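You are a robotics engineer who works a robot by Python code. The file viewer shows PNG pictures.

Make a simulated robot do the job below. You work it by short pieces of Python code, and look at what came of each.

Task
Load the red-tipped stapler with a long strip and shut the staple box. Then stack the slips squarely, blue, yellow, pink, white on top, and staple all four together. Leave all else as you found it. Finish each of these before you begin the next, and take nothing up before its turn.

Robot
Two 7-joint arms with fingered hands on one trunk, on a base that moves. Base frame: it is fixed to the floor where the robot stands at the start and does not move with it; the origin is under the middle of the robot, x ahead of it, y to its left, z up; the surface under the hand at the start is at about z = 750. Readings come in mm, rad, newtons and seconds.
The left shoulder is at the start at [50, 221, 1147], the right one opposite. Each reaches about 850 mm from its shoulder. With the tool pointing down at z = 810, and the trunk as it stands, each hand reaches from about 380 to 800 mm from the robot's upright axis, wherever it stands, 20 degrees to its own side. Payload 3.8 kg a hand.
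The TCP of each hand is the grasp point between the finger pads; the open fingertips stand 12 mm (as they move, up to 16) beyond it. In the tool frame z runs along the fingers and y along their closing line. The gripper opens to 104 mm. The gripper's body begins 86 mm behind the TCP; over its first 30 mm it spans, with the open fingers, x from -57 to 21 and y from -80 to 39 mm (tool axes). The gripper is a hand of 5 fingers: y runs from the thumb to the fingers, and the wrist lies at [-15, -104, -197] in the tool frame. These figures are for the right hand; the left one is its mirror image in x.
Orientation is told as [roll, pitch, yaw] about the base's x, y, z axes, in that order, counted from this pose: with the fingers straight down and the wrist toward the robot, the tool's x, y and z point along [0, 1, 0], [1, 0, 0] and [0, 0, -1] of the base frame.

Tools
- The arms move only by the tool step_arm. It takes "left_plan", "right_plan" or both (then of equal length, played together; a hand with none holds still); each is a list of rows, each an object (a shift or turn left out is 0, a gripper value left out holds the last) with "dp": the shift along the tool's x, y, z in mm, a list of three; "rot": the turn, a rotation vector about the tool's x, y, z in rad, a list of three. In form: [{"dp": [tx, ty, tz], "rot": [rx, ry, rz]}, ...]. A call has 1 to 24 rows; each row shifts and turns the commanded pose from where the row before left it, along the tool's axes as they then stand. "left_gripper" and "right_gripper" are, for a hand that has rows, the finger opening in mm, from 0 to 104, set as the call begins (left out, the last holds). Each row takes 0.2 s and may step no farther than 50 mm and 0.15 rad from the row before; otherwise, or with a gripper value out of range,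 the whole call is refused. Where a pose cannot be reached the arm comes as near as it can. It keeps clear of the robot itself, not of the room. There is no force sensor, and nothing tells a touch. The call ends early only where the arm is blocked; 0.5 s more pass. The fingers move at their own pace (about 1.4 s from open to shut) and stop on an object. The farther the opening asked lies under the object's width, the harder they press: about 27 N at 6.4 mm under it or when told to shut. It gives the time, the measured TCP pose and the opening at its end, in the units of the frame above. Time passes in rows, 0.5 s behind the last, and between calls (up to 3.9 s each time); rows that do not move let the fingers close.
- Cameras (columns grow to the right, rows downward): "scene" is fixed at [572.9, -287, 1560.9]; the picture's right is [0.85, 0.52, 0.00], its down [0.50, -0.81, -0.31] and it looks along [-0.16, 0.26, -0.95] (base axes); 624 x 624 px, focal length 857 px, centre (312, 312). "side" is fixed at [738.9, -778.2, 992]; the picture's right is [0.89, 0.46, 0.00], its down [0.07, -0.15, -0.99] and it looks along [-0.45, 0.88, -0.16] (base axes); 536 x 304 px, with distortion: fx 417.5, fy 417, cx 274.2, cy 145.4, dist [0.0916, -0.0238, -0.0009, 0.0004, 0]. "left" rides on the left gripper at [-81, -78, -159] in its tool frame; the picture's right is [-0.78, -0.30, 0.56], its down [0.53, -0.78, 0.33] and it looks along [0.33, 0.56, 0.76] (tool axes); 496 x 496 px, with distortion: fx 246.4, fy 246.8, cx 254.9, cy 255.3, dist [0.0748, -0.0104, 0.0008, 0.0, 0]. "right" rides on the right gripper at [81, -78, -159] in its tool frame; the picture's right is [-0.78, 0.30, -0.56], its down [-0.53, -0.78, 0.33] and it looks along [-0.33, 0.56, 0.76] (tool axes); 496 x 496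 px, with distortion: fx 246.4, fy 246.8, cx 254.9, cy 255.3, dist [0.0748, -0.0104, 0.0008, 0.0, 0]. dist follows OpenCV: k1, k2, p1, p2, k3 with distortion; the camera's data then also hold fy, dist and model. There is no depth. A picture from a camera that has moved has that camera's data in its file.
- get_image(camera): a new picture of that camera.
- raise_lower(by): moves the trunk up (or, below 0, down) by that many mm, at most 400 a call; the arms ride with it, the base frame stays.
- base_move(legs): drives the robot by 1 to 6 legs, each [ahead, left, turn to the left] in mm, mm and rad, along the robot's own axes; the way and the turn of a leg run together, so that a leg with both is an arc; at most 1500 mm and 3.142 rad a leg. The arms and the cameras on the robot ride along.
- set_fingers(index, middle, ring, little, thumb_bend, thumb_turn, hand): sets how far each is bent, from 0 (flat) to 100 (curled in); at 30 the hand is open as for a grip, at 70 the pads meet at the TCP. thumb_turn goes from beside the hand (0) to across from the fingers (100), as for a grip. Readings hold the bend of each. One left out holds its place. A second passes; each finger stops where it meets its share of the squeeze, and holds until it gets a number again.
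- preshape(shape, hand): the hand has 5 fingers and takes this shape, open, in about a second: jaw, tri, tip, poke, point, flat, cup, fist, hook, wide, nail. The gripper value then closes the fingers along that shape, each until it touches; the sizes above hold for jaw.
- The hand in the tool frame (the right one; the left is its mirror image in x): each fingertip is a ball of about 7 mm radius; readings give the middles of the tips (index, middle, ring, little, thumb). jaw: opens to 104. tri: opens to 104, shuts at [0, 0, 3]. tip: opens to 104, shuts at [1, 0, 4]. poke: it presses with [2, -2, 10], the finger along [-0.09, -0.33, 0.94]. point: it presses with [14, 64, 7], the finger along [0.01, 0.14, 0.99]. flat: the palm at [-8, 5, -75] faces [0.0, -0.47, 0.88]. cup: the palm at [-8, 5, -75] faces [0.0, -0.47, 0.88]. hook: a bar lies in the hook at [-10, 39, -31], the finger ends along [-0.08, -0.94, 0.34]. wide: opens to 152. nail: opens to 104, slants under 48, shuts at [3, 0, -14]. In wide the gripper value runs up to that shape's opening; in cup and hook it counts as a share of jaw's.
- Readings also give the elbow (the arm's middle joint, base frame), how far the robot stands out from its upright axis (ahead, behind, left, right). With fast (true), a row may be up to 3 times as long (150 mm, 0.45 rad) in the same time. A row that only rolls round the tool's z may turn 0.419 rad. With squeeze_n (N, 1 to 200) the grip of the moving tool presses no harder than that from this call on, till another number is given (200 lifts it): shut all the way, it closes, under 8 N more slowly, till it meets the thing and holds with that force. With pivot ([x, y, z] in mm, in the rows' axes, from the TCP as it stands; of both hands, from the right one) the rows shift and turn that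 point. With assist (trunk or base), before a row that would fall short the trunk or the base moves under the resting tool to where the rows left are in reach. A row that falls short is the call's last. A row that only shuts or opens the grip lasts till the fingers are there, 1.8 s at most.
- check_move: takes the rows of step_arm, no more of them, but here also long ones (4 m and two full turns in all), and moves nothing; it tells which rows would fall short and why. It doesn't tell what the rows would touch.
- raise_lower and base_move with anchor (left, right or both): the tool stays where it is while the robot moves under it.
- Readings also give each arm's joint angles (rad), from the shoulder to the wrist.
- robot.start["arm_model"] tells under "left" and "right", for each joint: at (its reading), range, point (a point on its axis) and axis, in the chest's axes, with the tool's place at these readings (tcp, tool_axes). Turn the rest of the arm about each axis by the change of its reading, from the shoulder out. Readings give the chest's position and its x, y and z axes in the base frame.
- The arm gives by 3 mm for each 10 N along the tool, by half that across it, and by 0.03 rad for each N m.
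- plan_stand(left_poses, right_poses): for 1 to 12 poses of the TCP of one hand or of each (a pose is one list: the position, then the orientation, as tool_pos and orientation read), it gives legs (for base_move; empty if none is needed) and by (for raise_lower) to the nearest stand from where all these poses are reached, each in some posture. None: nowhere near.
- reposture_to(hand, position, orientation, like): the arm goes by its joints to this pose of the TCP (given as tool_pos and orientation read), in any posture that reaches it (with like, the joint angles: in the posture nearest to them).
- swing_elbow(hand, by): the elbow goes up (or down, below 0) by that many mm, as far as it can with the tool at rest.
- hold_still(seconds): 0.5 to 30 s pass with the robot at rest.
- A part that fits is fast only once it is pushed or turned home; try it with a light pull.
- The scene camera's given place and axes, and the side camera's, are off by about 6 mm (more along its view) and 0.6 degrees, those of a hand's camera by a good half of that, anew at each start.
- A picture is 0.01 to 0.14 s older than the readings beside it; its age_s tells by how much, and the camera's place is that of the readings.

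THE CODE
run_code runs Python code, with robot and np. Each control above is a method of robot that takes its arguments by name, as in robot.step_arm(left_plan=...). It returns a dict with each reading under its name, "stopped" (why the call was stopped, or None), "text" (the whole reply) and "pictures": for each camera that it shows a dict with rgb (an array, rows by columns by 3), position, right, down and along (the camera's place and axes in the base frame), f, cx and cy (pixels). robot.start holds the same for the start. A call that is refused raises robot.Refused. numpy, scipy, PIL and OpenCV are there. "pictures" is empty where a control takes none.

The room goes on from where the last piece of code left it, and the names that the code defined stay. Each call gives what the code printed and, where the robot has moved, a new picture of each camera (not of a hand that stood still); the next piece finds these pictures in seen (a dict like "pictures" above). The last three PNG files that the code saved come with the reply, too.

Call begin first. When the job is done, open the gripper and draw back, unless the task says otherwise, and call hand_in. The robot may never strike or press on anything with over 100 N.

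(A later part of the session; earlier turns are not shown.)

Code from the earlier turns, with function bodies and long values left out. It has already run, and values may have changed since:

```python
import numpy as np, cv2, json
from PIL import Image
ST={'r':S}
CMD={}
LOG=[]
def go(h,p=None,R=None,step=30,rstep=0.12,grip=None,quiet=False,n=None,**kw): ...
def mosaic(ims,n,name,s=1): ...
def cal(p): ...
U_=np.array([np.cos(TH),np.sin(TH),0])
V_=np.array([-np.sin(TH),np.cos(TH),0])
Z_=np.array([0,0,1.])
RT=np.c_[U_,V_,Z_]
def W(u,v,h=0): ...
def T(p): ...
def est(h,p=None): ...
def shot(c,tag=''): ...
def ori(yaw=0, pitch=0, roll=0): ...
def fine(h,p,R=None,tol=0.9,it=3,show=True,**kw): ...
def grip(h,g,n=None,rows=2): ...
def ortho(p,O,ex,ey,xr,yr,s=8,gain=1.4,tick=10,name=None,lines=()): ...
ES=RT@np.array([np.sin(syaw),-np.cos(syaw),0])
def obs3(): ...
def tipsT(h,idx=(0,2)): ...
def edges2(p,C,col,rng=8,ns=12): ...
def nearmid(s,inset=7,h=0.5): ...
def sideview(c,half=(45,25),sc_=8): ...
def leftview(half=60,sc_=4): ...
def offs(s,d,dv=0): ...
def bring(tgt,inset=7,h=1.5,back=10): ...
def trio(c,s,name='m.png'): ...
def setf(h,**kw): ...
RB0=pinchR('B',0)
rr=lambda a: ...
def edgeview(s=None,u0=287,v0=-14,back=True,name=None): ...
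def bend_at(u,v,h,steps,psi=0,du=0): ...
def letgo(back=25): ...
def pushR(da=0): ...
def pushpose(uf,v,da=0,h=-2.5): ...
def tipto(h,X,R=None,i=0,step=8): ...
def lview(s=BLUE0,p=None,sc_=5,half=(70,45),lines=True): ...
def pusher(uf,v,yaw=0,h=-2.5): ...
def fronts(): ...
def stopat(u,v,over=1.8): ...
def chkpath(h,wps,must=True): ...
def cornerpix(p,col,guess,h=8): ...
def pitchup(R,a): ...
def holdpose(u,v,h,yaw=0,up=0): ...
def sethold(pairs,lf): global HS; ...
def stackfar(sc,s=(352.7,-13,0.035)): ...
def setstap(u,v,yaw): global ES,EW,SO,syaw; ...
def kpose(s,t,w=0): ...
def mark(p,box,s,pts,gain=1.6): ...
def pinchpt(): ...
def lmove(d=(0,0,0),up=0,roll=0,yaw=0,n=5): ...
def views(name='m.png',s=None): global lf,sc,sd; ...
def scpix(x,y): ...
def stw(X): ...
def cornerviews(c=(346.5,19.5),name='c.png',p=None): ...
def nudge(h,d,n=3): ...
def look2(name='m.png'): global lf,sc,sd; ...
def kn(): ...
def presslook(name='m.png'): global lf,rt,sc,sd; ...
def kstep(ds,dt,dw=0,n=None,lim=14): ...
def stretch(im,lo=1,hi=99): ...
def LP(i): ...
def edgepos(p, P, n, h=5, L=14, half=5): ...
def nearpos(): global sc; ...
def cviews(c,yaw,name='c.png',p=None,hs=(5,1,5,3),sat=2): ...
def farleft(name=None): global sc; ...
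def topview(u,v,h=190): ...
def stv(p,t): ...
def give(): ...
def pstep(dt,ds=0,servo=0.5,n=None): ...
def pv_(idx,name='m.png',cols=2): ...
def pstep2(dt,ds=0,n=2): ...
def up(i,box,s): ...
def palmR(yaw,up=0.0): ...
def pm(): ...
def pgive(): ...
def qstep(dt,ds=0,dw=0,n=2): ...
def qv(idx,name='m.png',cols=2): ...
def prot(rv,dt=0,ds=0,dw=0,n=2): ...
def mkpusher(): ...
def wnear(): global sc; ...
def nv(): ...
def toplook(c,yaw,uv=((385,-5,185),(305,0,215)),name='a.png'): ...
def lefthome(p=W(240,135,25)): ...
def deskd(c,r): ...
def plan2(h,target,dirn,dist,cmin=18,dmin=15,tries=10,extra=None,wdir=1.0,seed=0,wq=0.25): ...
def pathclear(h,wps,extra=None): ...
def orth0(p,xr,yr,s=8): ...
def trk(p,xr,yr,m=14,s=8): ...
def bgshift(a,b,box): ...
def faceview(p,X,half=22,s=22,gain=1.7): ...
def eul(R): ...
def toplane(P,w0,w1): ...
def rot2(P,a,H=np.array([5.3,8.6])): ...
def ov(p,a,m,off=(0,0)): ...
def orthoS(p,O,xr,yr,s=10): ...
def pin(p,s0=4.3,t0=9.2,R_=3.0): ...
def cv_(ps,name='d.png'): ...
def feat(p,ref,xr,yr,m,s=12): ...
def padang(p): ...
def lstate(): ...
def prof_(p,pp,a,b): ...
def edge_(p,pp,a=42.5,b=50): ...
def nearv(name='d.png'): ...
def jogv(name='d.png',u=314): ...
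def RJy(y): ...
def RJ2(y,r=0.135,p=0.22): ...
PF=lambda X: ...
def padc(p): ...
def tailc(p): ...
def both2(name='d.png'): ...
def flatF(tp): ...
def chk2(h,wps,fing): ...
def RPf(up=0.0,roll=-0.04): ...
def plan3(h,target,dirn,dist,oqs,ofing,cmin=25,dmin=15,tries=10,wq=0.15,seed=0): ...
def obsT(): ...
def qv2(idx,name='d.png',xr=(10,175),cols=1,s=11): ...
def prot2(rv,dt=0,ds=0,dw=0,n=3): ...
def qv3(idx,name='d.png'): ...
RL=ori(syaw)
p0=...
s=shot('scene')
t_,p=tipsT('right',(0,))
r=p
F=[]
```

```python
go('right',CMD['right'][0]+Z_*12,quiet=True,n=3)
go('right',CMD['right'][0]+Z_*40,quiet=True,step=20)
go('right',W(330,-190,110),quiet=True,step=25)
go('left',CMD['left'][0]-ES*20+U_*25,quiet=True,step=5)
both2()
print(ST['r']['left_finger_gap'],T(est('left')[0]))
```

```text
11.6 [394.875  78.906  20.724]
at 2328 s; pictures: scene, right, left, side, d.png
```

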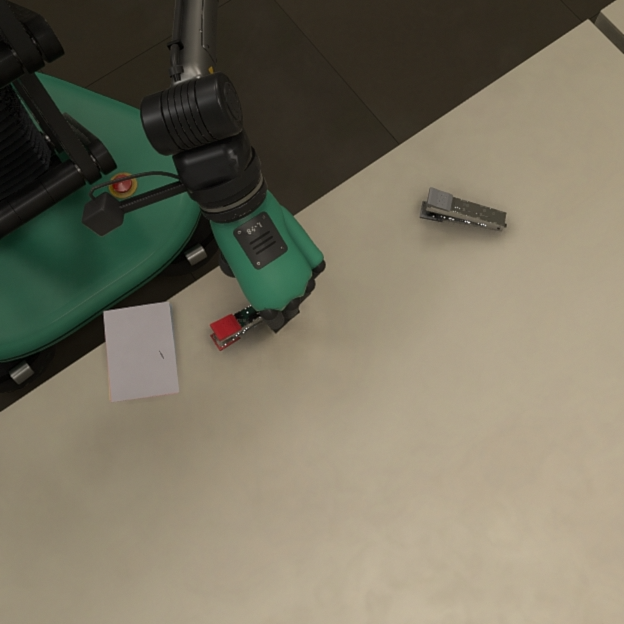

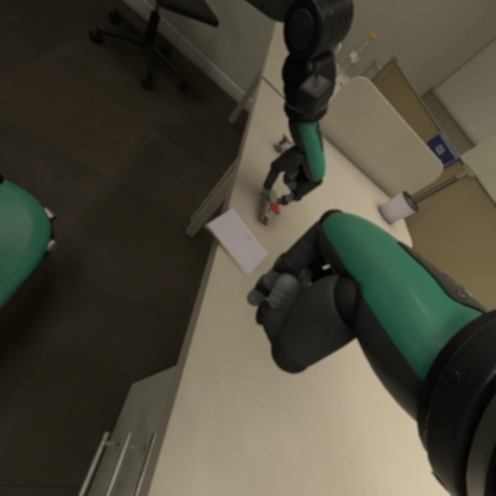

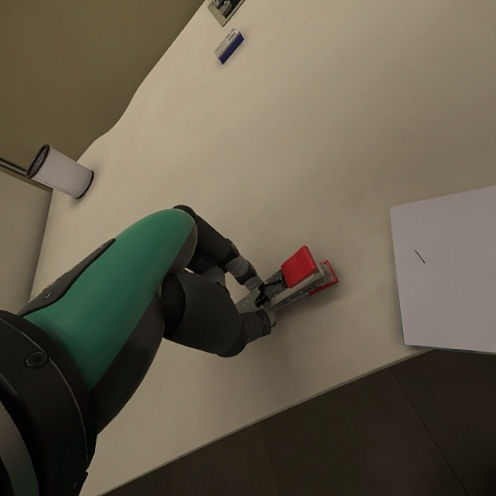

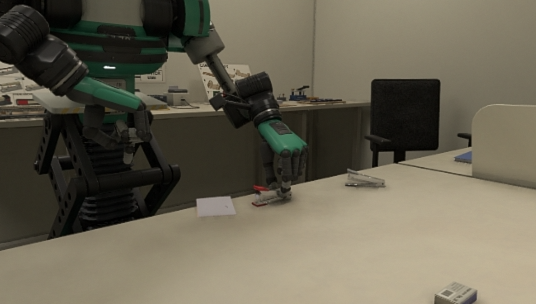

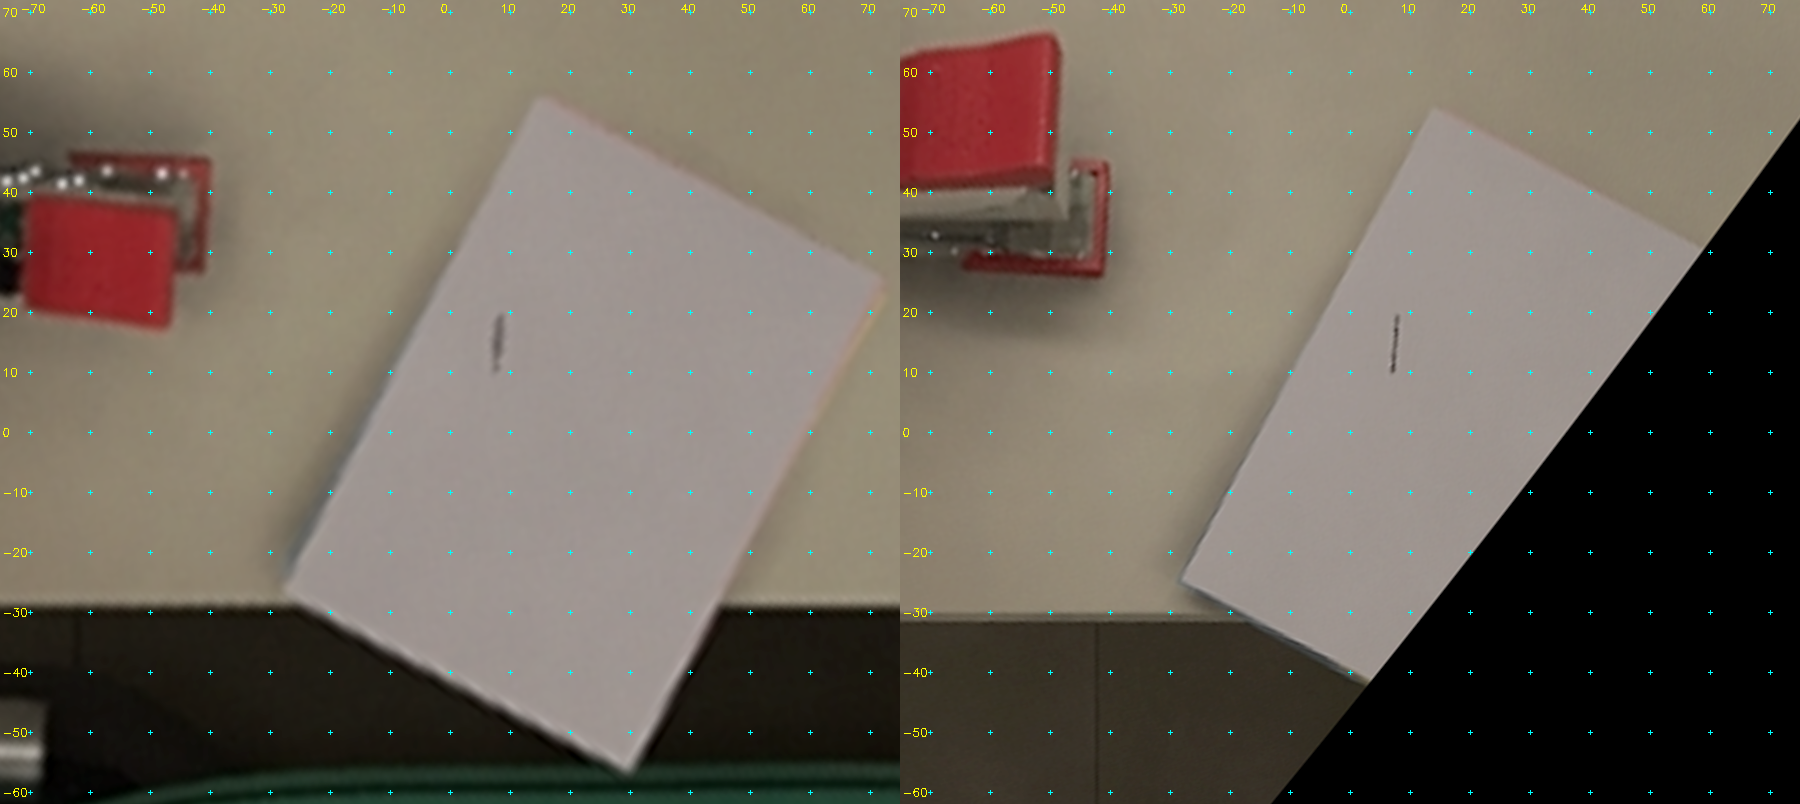

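```python
s0=LOG[0] if isinstance(LOG[0],dict) else None
print(type(LOG),type(LOG[0]), (LOG[0].keys() if isinstance(LOG[0],dict) else [type(x) for x in LOG[0]]))
p0=cal(robot.start['pictures']['scene']);s=shot('scene')
mosaic([ortho(p,W(500,0,8),-V_,U_,(-330,330),(-190,330),s=1.4,gain=1.1,tick=50) for p in (p0,s)],2,'d.png')
for yaw in (0.8,1.2,1.57):
    R=ori(yaw);wps=[(CMD['left'][0]+Z_*40,CMD['left'][1]),(W(500,50,60),R),(W(520,33,19),R)]
    chkpath('left',wps,must=False)
    pathclear('left',wps)
```

```text
<class 'list'> <class 'dict'> dict_keys(['position', 'right', 'down', 'along', 'f', 'cx', 'cy', 'age_s', 'rgb', 'cam', 'tag', 'id', 'chr'])
Traceback (most recent call last):
  File "code403", line 3, in <module>
    p0=cal(robot.start['pictures']['scene']);s=shot('scene')
  File "code8", line 3, in cal
    def cal(p): return corr(p,CX[p['cam']])
                                 ~^^^^^^^
KeyError: 'cam'
at 2328 s; pictures: none, as the robot has not moved
```

```python
p0=dict(robot.start['pictures']['scene']);p0['cam']='scene';
for k in ('position','right','down','along'): p0[k]=np.array(p0[k],float)
p0=cal(p0);s=shot('scene')
mosaic([ortho(p,W(500,0,8),-V_,U_,(-340,340),(-190,330),s=1.4,gain=1.1,tick=50) for p in (p0,s)],2,'d.png')
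for yaw in (0.8,1.2,1.57):
    R=ori(yaw);wps=[(CMD['left'][0]+Z_*40,CMD['left'][1]),(W(500,50,60),R),(W(520,33,19),R)]
    chkpath('left',wps,must=False)
    pathclear('left',wps)
```

```text
5 every row is in reach
 leg ikerr 0.0 margin 0.61 other 125 desk 26 obs 16 [ 0.6   0.4  -0.58  1.79  0.24 -1.4   0.6 ]
 leg ikerr 0.0 margin 0.39 other 107 desk 47 obs 33 [ 1.05 -0.01 -0.72  0.96 -0.08 -1.57  1.33]
 leg ikerr 0.0 margin 0.26 other 102 desk 7 obs 97 [ 1.16 -0.15 -0.77  0.57 -0.06 -1.35  1.4 ]
7 left hand would fall short: row 7 (row 7: the arm is stretched; short by 35.0 mm and 0.0 rad; the last pose is in reach with the trunk moved by -150.0 mm; with assist the robot looks for a place from which the rows are in reach)
 leg ikerr 0.0 margin 0.61 other 125 desk 26 obs 16 [ 0.6   0.4  -0.58  1.79  0.24 -1.4   0.6 ]
 leg ikerr 0.0 margin 0.20 other 107 desk 46 obs 31 [ 1.24 -0.2  -0.68  0.5  -0.13 -1.62  1.67]
 leg ikerr 25.4 margin 0.07 other 91 desk 12 obs 82 [ 1.34 -0.34 -0.67  0.12 -0.14 -1.39  1.75]
8 left hand would fall short: row 7, 8 (row 7: the arm is stretched; short by 12.0 mm and 0.175 rad; the last pose is in reach with the trunk moved by -150.0 mm; with assist the robot looks for a place from which the rows are in reach)
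 leg ikerr 0.0 margin 0.61 other 125 desk 26 obs 16 [ 0.6   0.4  -0.58  1.79  0.24 -1.4   0.6 ]
 leg ikerr 30.2 margin 0.16 other 107 desk 46 obs 31 [ 1.26 -0.24 -0.58  0.45 -0.19 -1.79  1.96]
 leg ikerr 59.9 margin 0.15 other 93 desk 18 obs 50 [ 1.19 -0.26 -0.57  0.45 -0.23 -1.73  2.  ]
at 2328 s; pictures: scene, side, d.png
```

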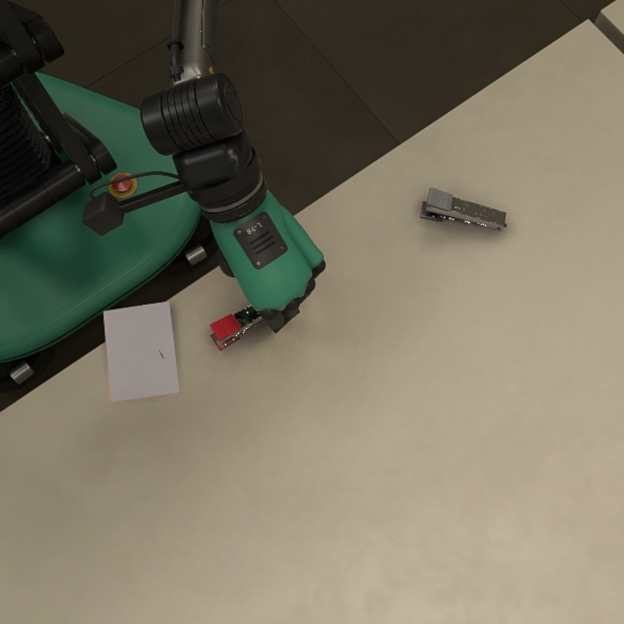

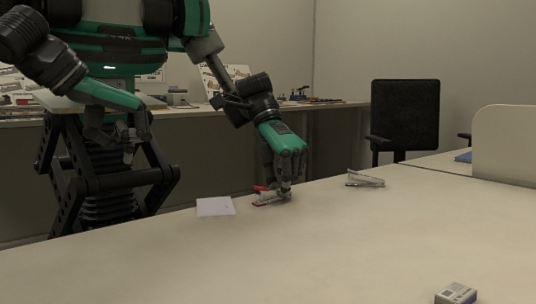

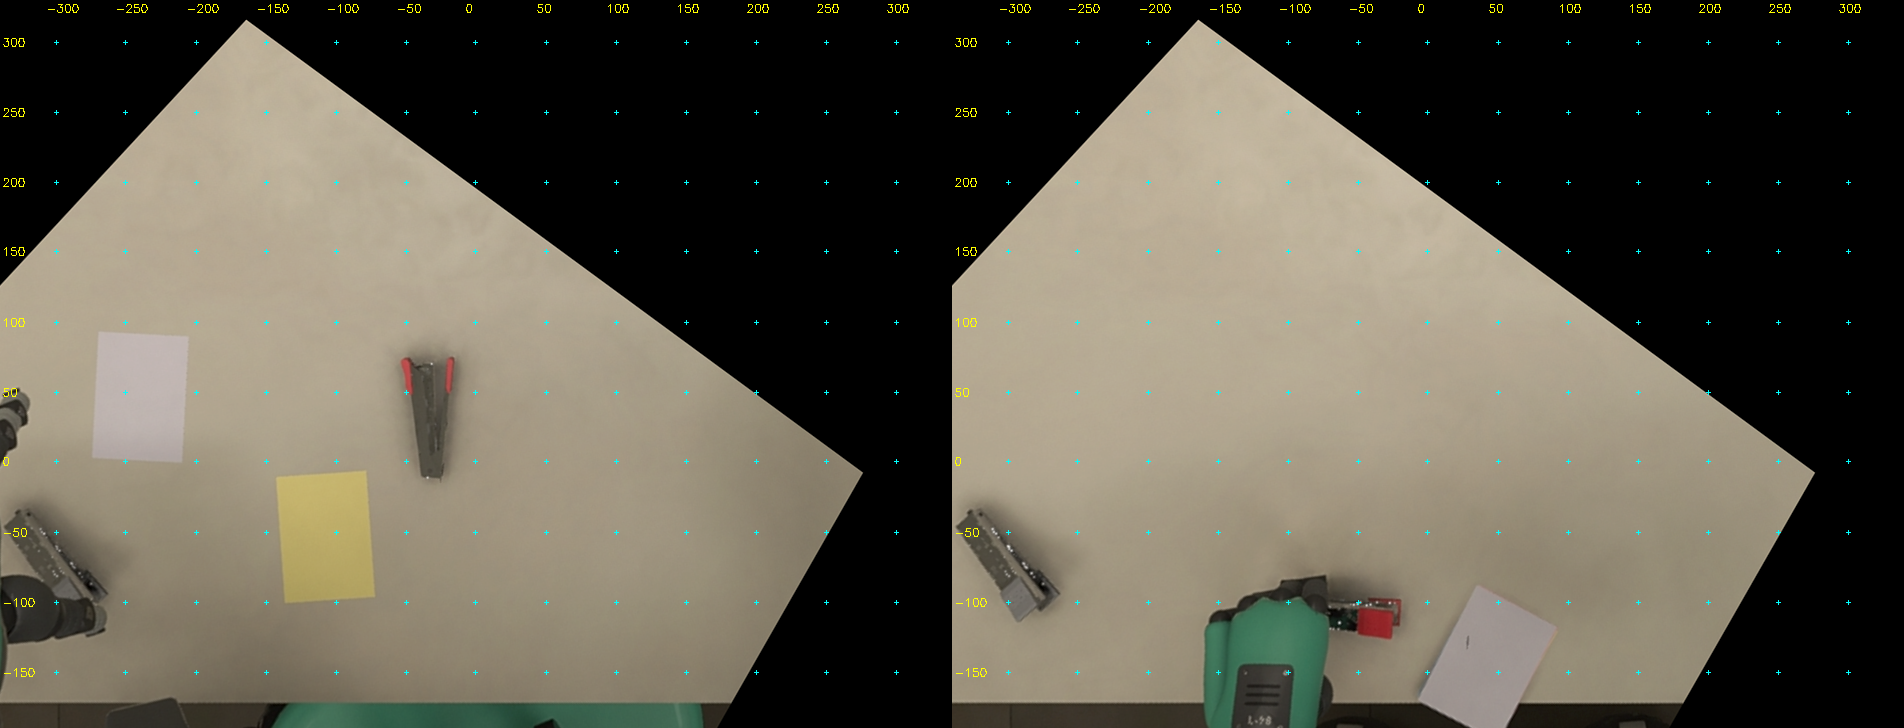

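```python
go('left',CMD['left'][0]-Z_*1.8,quiet=True,n=2)
grip('left',36,5,rows=7)
go('left',CMD['left'][0]+Z_*30,quiet=True,step=10)
go('left',CMD['left'][0]+Z_*60,quiet=True,step=20)
grip('left',20,5,rows=3)
wps=[(W(330,70,130),RL),(W(300,100,100),RB0)];chkpath('left',wps);pathclear('left',wps)
for p_,R_ in wps: go('left',p_,R_,quiet=True,step=22)
s=shot('scene')
Image.fromarray(ortho(s,W(370,20,3),-V_,U_,(-110,130),(-80,70),s=6,gain=1.2,tick=10)).save('a.png')
```

```text
left gap 36.1 tips [[-0.1, 25.6, 4.4], [8.9, -3.9, -46.9], [25.3, -7.5, -56.2], [37.2, -7.3, -62.0], [0.0, -26.6, 2.5]] bend [55.0, 93.0, 95.0, 96.0, 56.0, 100.0]
left gap 18.4 tips [[0.3, 17.6, 3.6], [7.8, -3.7, -47.1], [25.8, -7.3, -54.8], [35.7, -8.0, -61.6], [-0.6, -18.2, 3.5]] bend [61.0, 93.0, 95.0, 96.0, 63.0, 100.0]
13 every row is in reach
 leg ikerr 0.0 margin 0.34 other 161 desk 102 obs 71 [ 0.6   0.5  -0.59  2.12  0.31 -1.66  0.71]
 leg ikerr 0.0 margin 0.19 other 141 desk 76 obs 76 [ 0.91  0.97 -1.51  2.33 -0.11 -1.34 -1.59]
at 2342 s; pictures: scene, left, side, a.png
```

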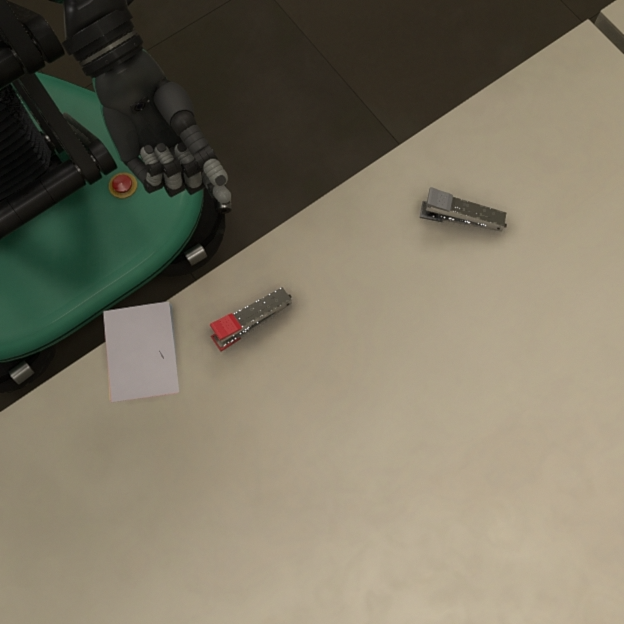

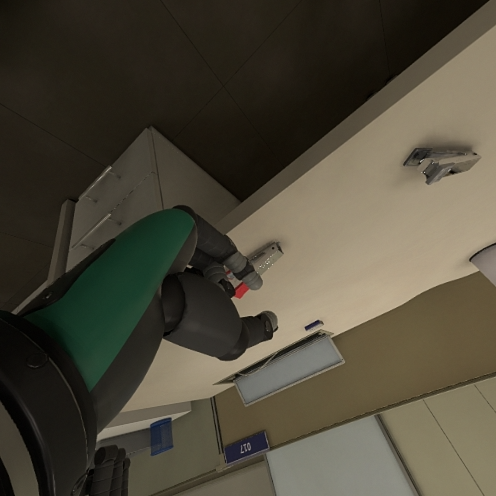

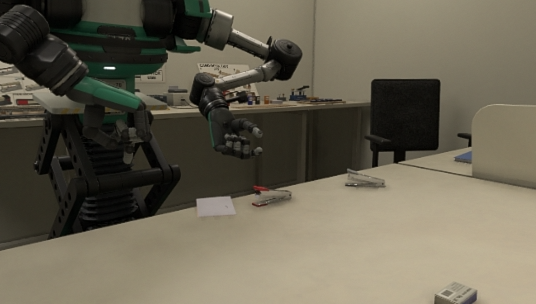

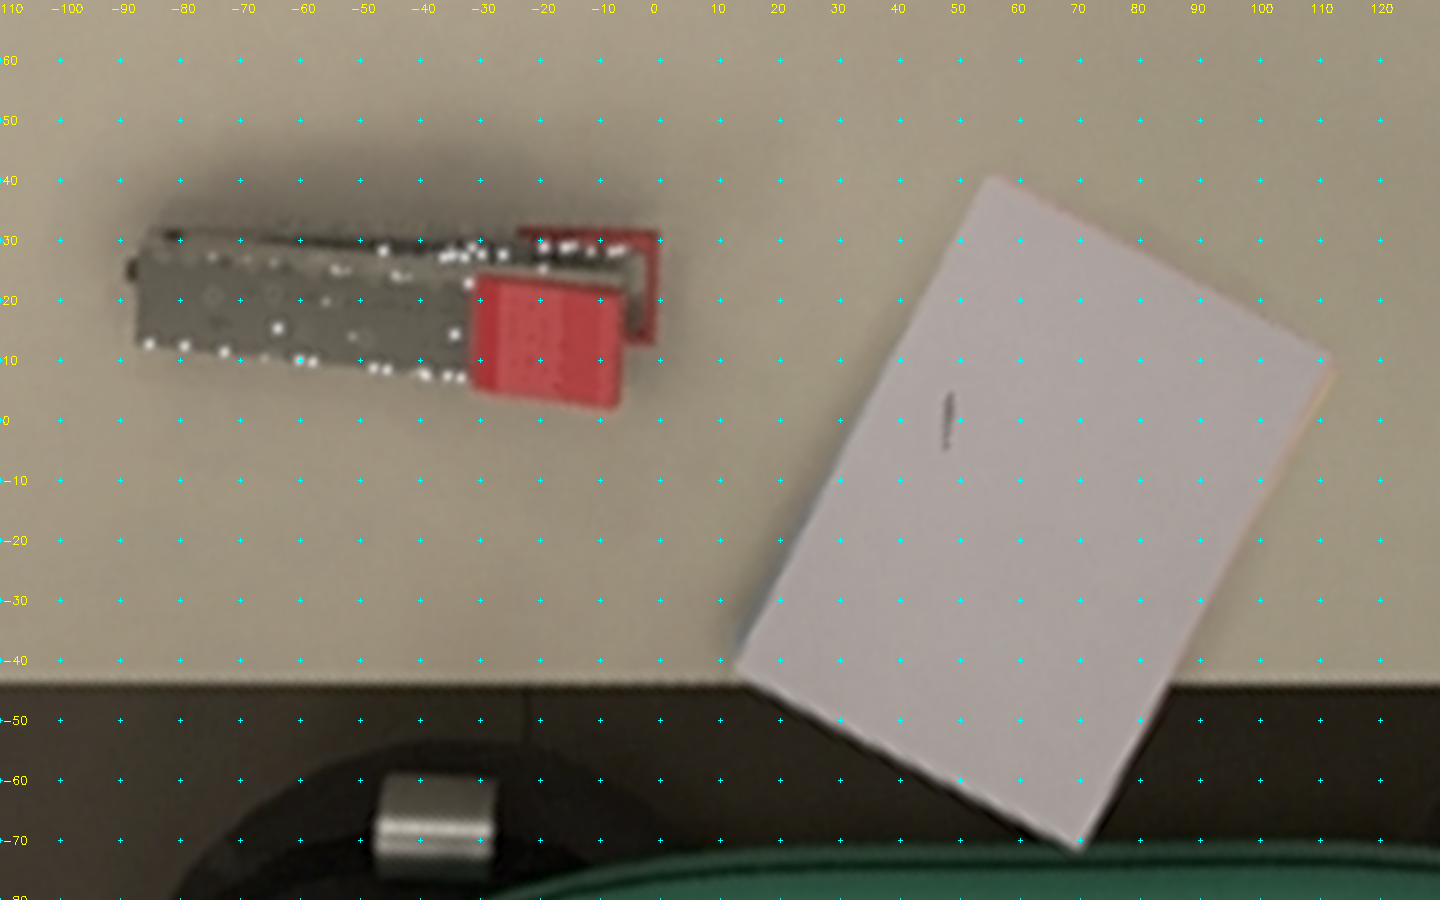

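```python
setstap(392.8,106.3,-0.015)
mkpusher()
p1,R1=pusher(280,-22,0,-2.5)
wps=[(p1+Z_*70,R1),(p1,R1)]
chkpath('right',wps);pathclear('right',wps)
print(T(p1))
```

```text
right gap 59.3 tips [[0.8, 37.2, 3.6], [-8.2, -4.1, -46.9], [-24.8, -6.7, -55.2], [-37.1, -8.0, -60.2], [0.7, -37.2, 2.6]] bend [46.0, 93.0, 95.0, 96.0, 48.0, 100.0]
[[  6.1  19.8   4.2]
 [  2.  -20.7   2.9]]
6 every row is in reach
 leg ikerr 0.0 margin 0.69 other 36 desk 73 obs 54 [ 1.1   0.6  -1.24  1.81  1.29 -1.03 -0.36]
 leg ikerr 0.0 margin 0.74 other 25 desk 27 obs 14 [ 0.97  0.56 -1.25  1.69  1.22 -0.94 -0.46]
[276.999 -21.101   1.05 ]
at 2347 s; pictures: scene, right, left, side
```

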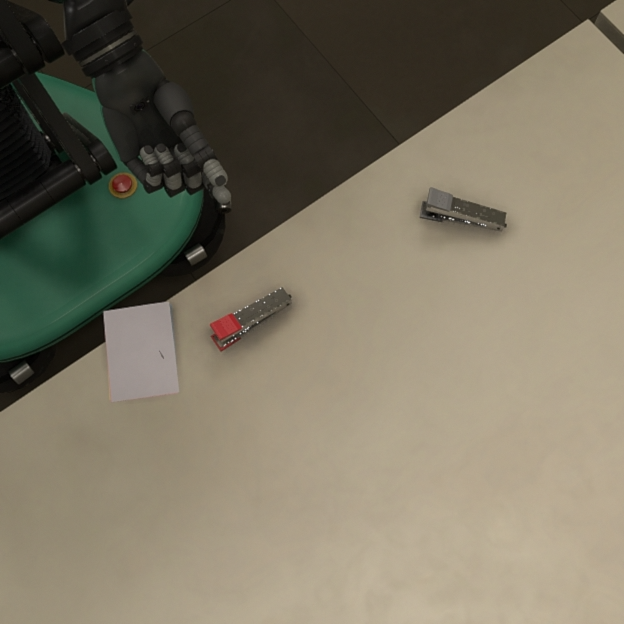

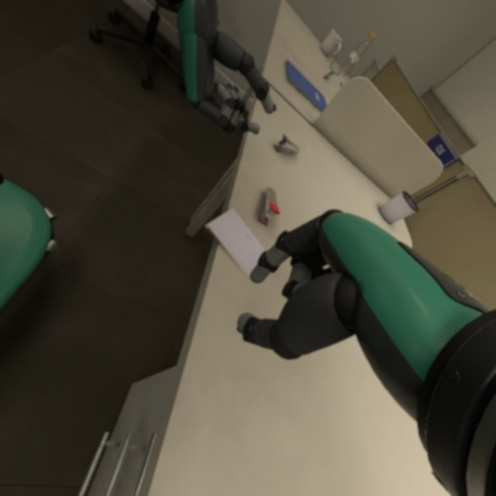

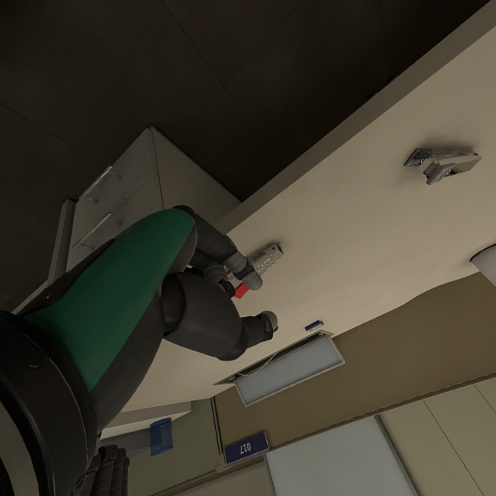

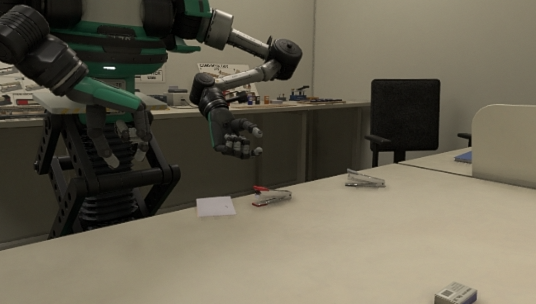

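```python
chkpath('left',[(W(300,150,100),RB0)]);go('left',W(300,150,100),RB0,quiet=True,step=20)
pathclear('right',wps)
go('right',*wps[0],quiet=True,step=22);go('right',p1+Z_*20,R1,quiet=True,step=15);fine('right',p1,R1,step=10)
print(fronts());both2()
```

```text
1 every row is in reach
 leg ikerr 0.0 margin 0.69 other 78 desk 73 obs 54 [ 1.1   0.6  -1.24  1.81  1.3  -1.03 -0.36]
 leg ikerr 0.0 margin 0.74 other 71 desk 27 obs 14 [ 0.97  0.56 -1.25  1.69  1.22 -0.94 -0.46]
right at [277.326 -20.644   1.26 ] err [0.326 0.457 0.21 ] 0.004 k 2 gap 27.0 q [ 1.25  0.59 -1.59  1.69  1.39 -0.74 -0.39]
[[280.3, -0.2, -3.0], [280.5, -40.8, -1.6]]
at 2354 s; pictures: scene, right, left, side, d.png
```

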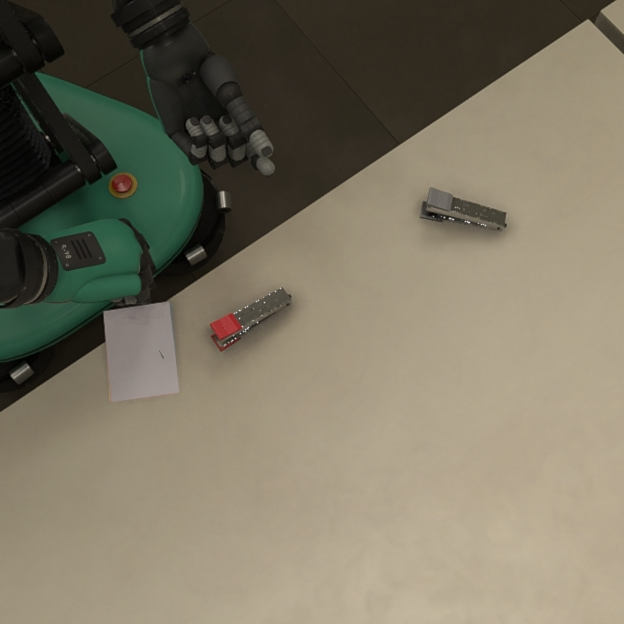

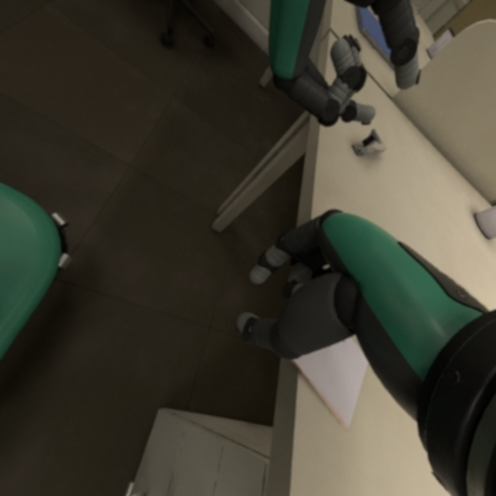

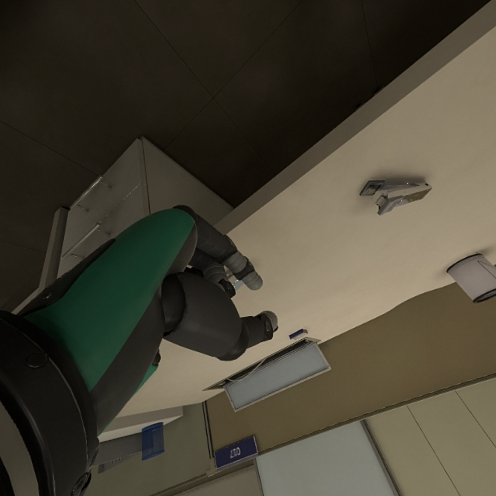

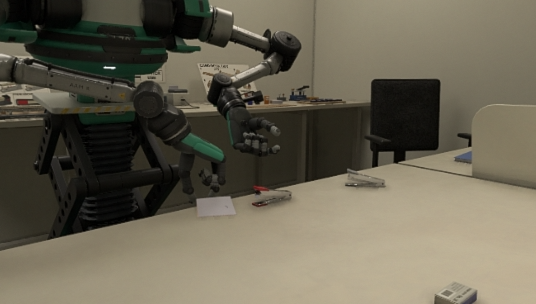

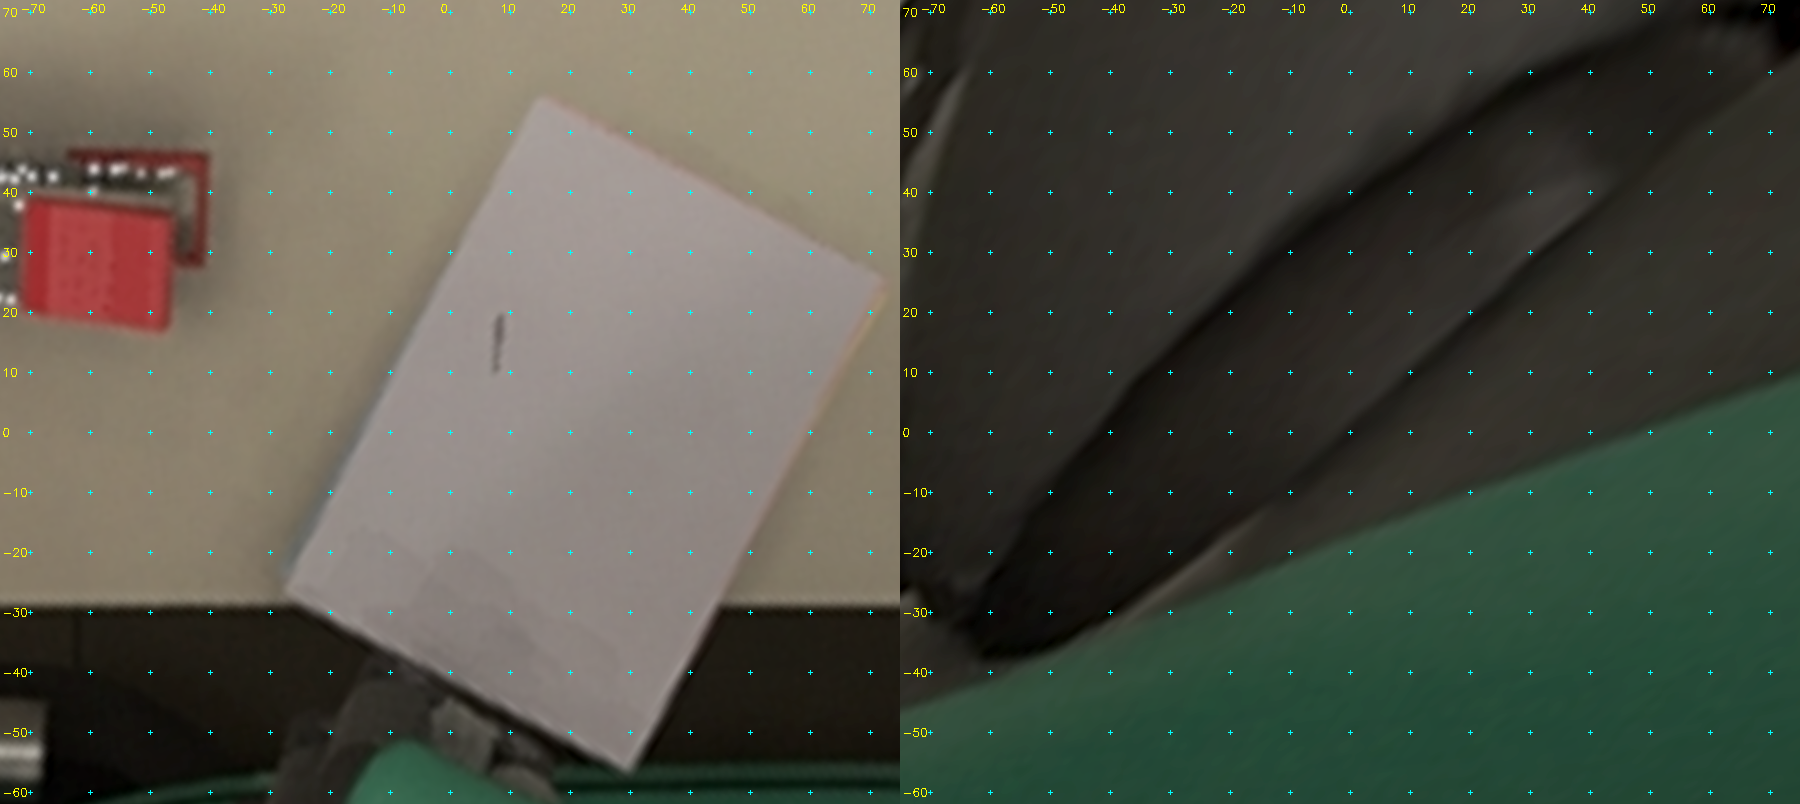

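```python
def scv(name='a.png',c=(375,-40)):
    s=shot('scene');Image.fromarray(ortho(s,W(c[0],c[1],3),-V_,U_,(-90,90),(-85,85),s=5.5,gain=1.2,tick=10)).save(name);return s
go('right',pusher(298,-23,0,-1.0)[0],R1,quiet=True,step=6)
go('right',pusher(320,-23,0,-1.0)[0],R1,quiet=True,step=2.5)
print(fronts());scv();
```

```text
[[319.2, -0.6, -0.6], [319.3, -41.2, 0.7]]
at 2357 s; pictures: scene, right, side, a.png
```

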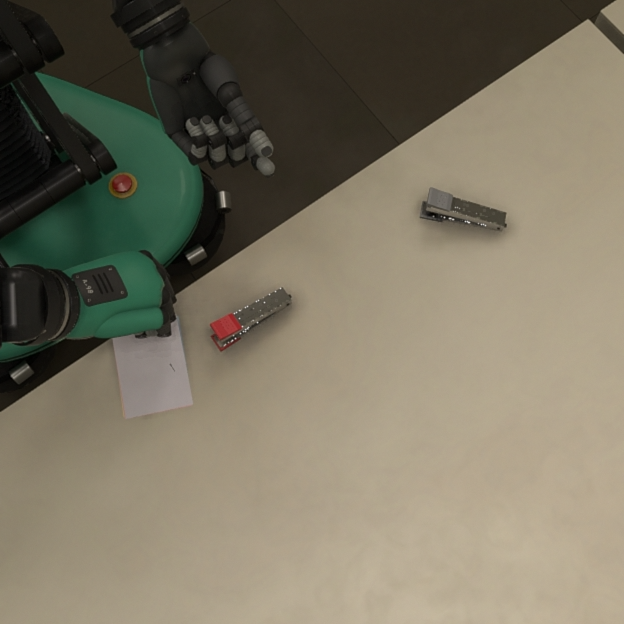

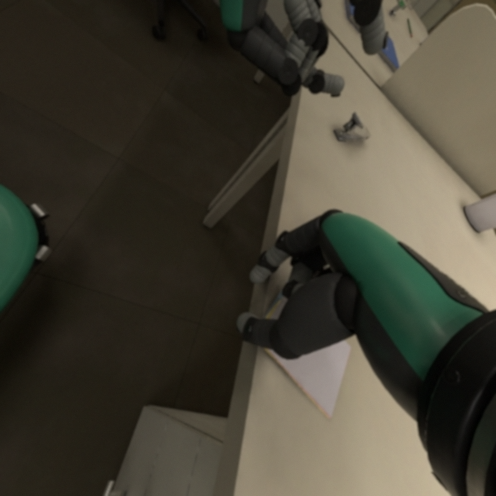

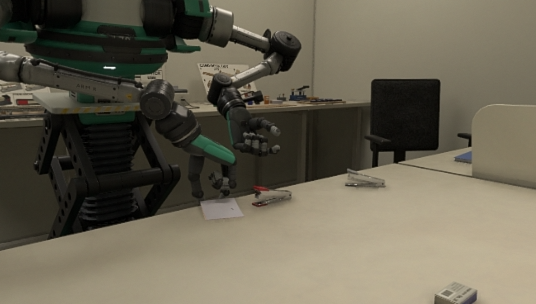

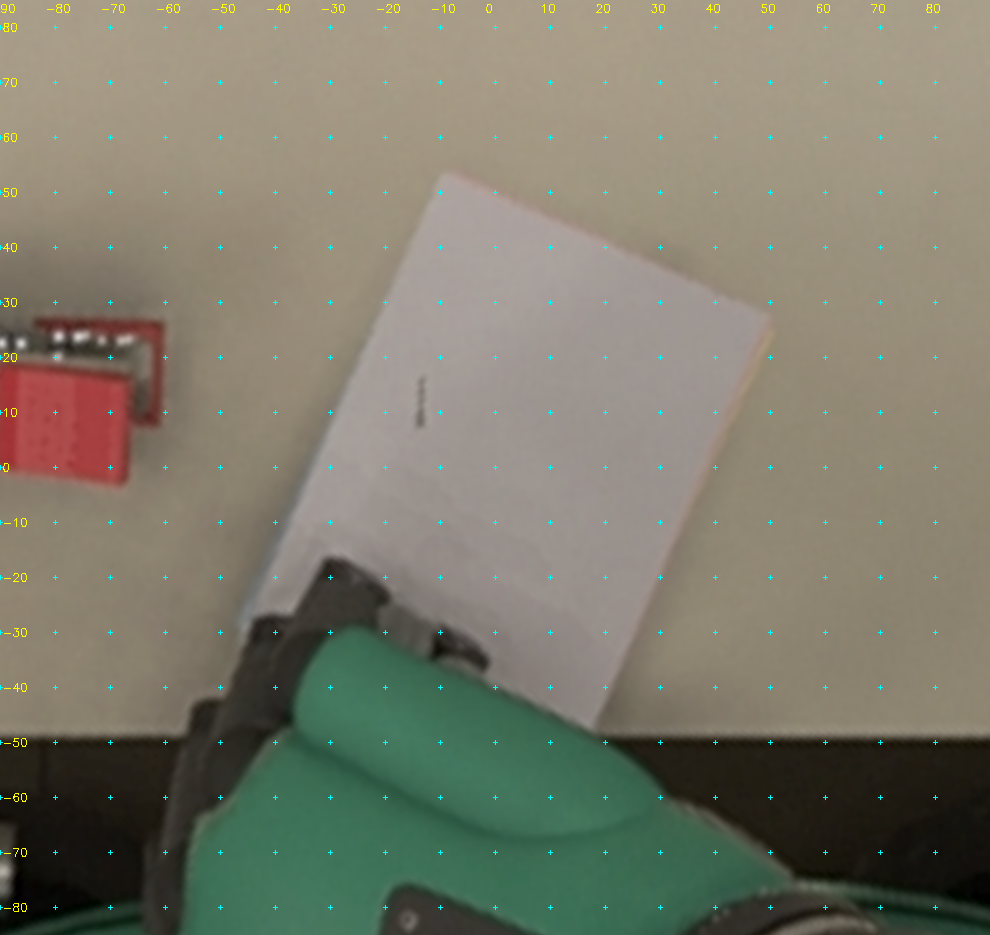

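```python
go('right',pusher(312,-23,0,-1.0)[0],R1,quiet=True,step=4)
ya=-0.415;ax=np.array([np.cos(ya),np.sin(ya)])
m0=np.array([333,-23.5])-ax*9
go('right',pusher(312,-23,0,16)[0],R1,quiet=True,step=8)
p2,R2=pusher(m0[0],m0[1],ya,16);chkpath('right',[(p2,R2)]);pathclear('right',[(p2,R2)])
go('right',p2,R2,quiet=True,step=8,rstep=0.08)
p2,R2=pusher(m0[0],m0[1],ya,7.6);fine('right',p2,R2,step=4)
print(tipsT('right',(0,4))[0]);scv();
```

```text
2 every row is in reach
 leg ikerr 0.0 margin 0.82 other 88 desk 8 obs -6 [ 1.13  0.56 -1.4   1.7   0.97 -0.85  0.16]
right at [321.993 -19.244  10.734] err [-0.388 -1.405 -0.416] 0.005 k 3 gap 26.5 q [ 1.27  0.56 -1.59  1.68  1.02 -0.73  0.24]
[[328.2   0.8   8. ]
 [309.3 -35.7   7.8]]
at 2364 s; pictures: scene, right, left, side, a.png
```

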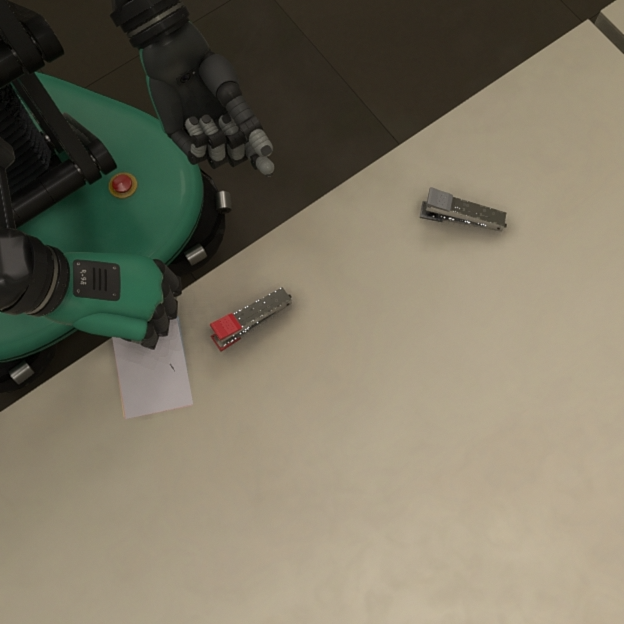

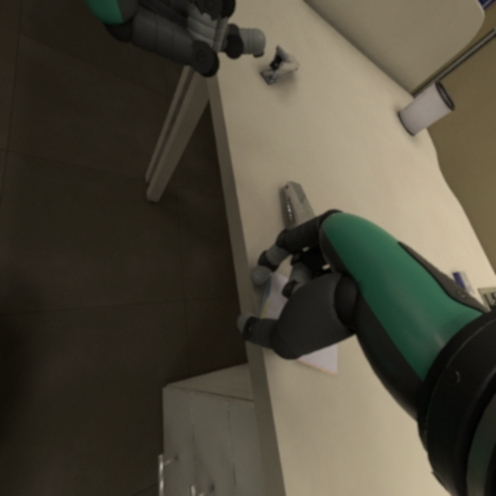

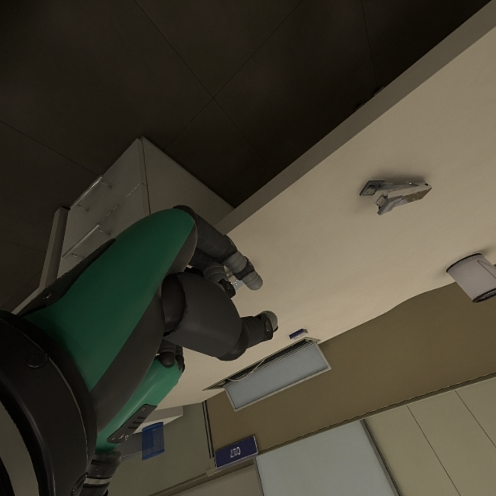

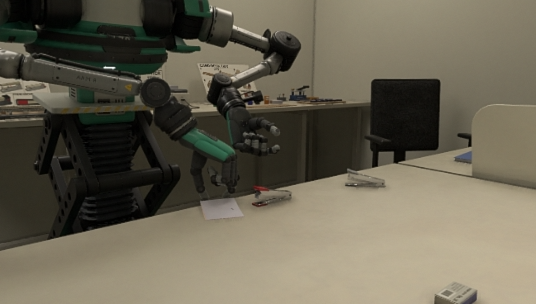

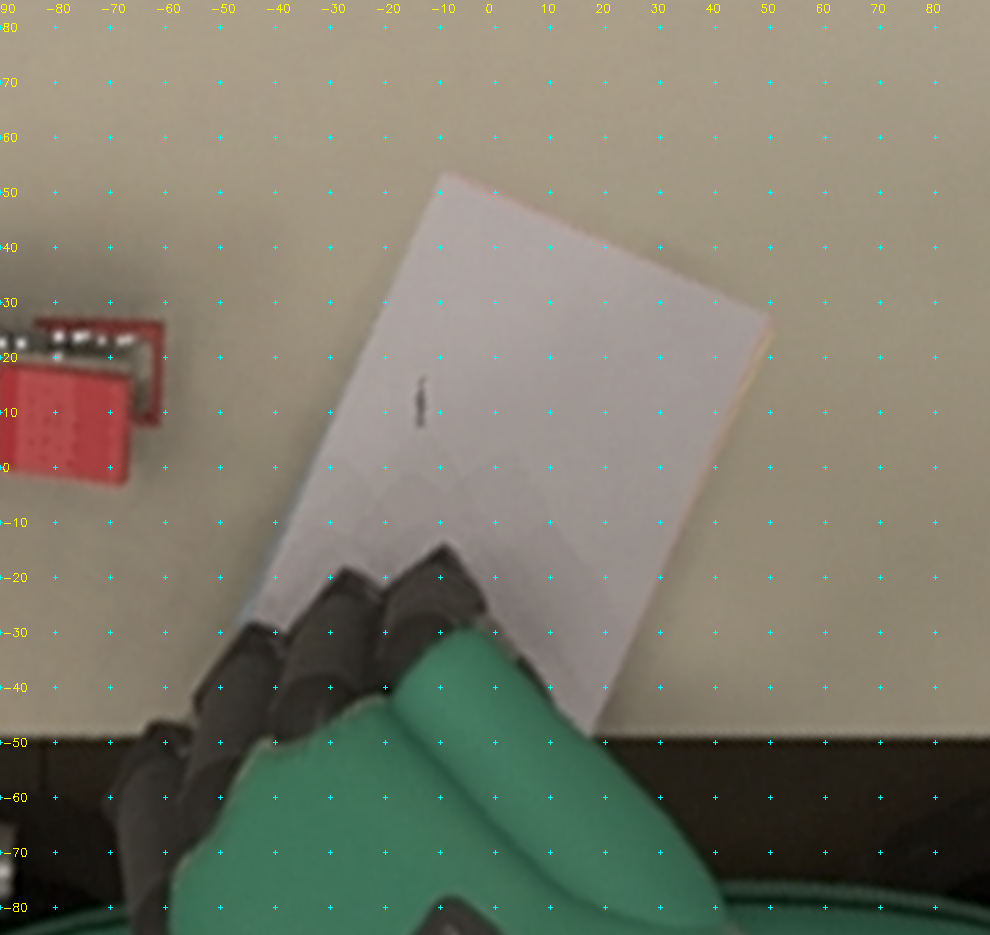

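```python
AX=RT@np.array([ax[0],ax[1],0])
go('right',CMD['right'][0]+AX*22,quiet=True,step=2.5)
print(tipsT('right',(0,4))[0],ST['r']['right_fingertips'][0],ST['r']['right_fingertips'][4]);scv(c=(390,-45));
```

```text
[[347.8  -8.6   9.2]
 [329.2 -41.9   8.4]] [5.4, 19.1, 2.9] [3.4, -19.0, 3.7]
at 2367 s; pictures: scene, right, side, a.png
```

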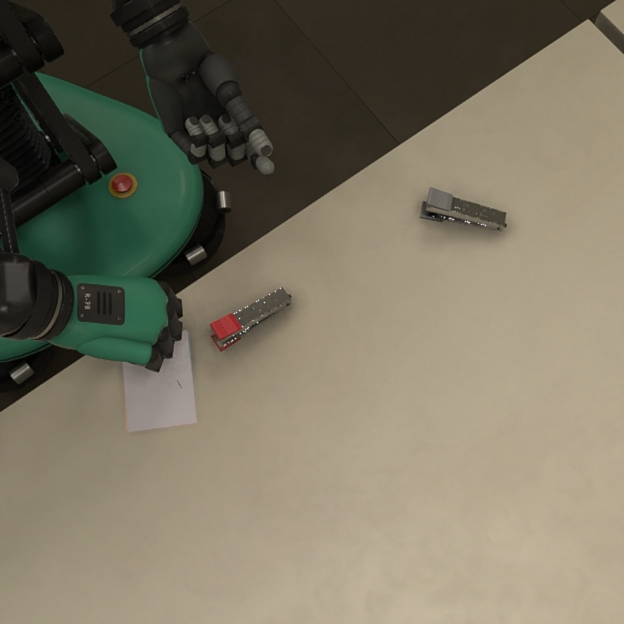

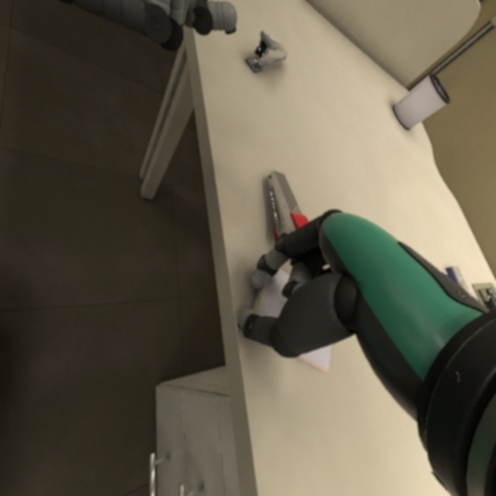

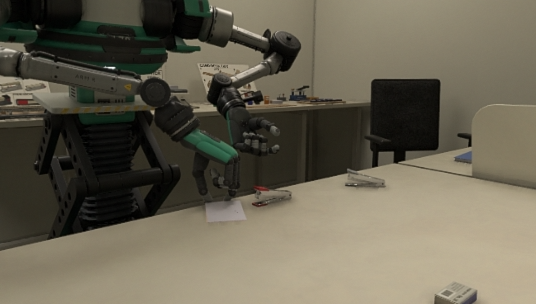

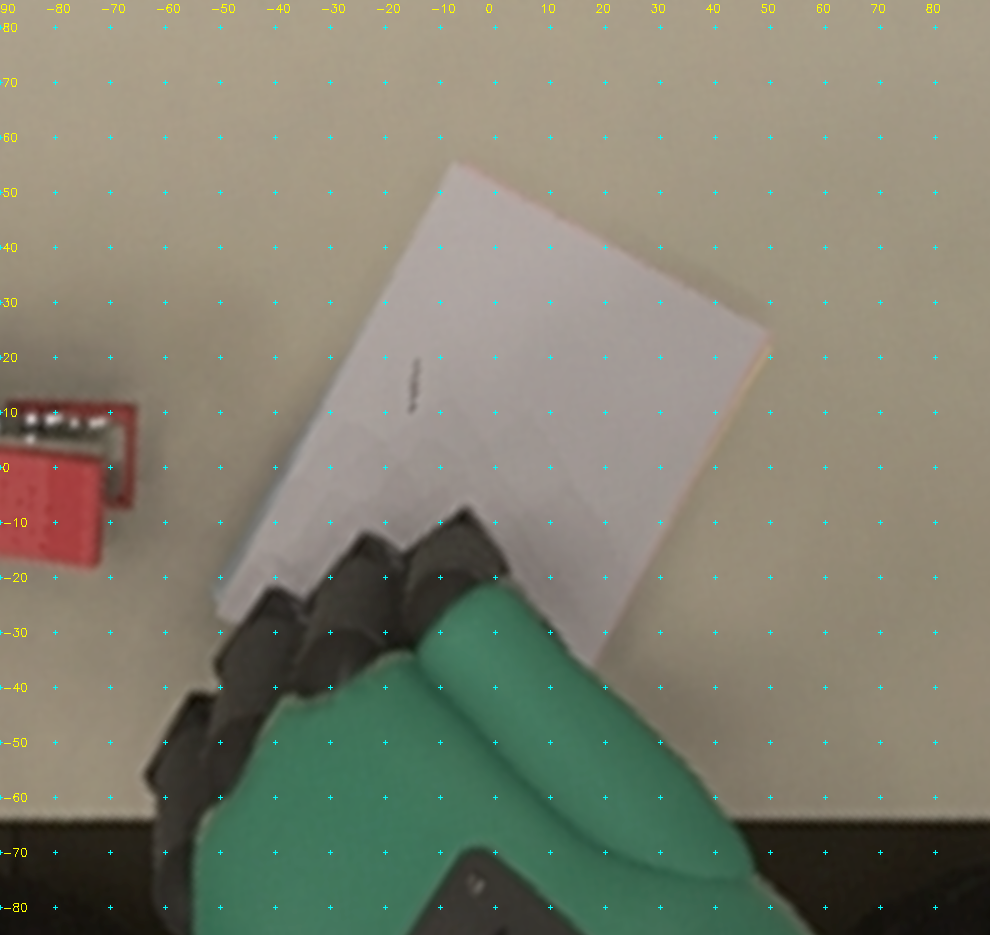

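```python
go('right',CMD['right'][0]+AX*35,quiet=True,step=2.5)
print(tipsT('right',(0,4))[0])
go('right',CMD['right'][0]-AX*10+Z_*5,quiet=True,n=4)
go('right',CMD['right'][0]+Z_*50,quiet=True,step=15)
wps=[(W(320,-160,120),ori(np.pi/2-0.3)),(W(290,-300,140),ori(np.pi/2-0.12))];chkpath('right',wps)
for p_,R_ in wps: go('right',p_,R_,quiet=True,step=25)
scv(c=(410,-55));
```

```text
[[386.1 -18.3   8.2]
 [365.4 -67.5   9.1]]
6 every row is in reach
at 2376 s; pictures: scene, right, left, side, a.png
```

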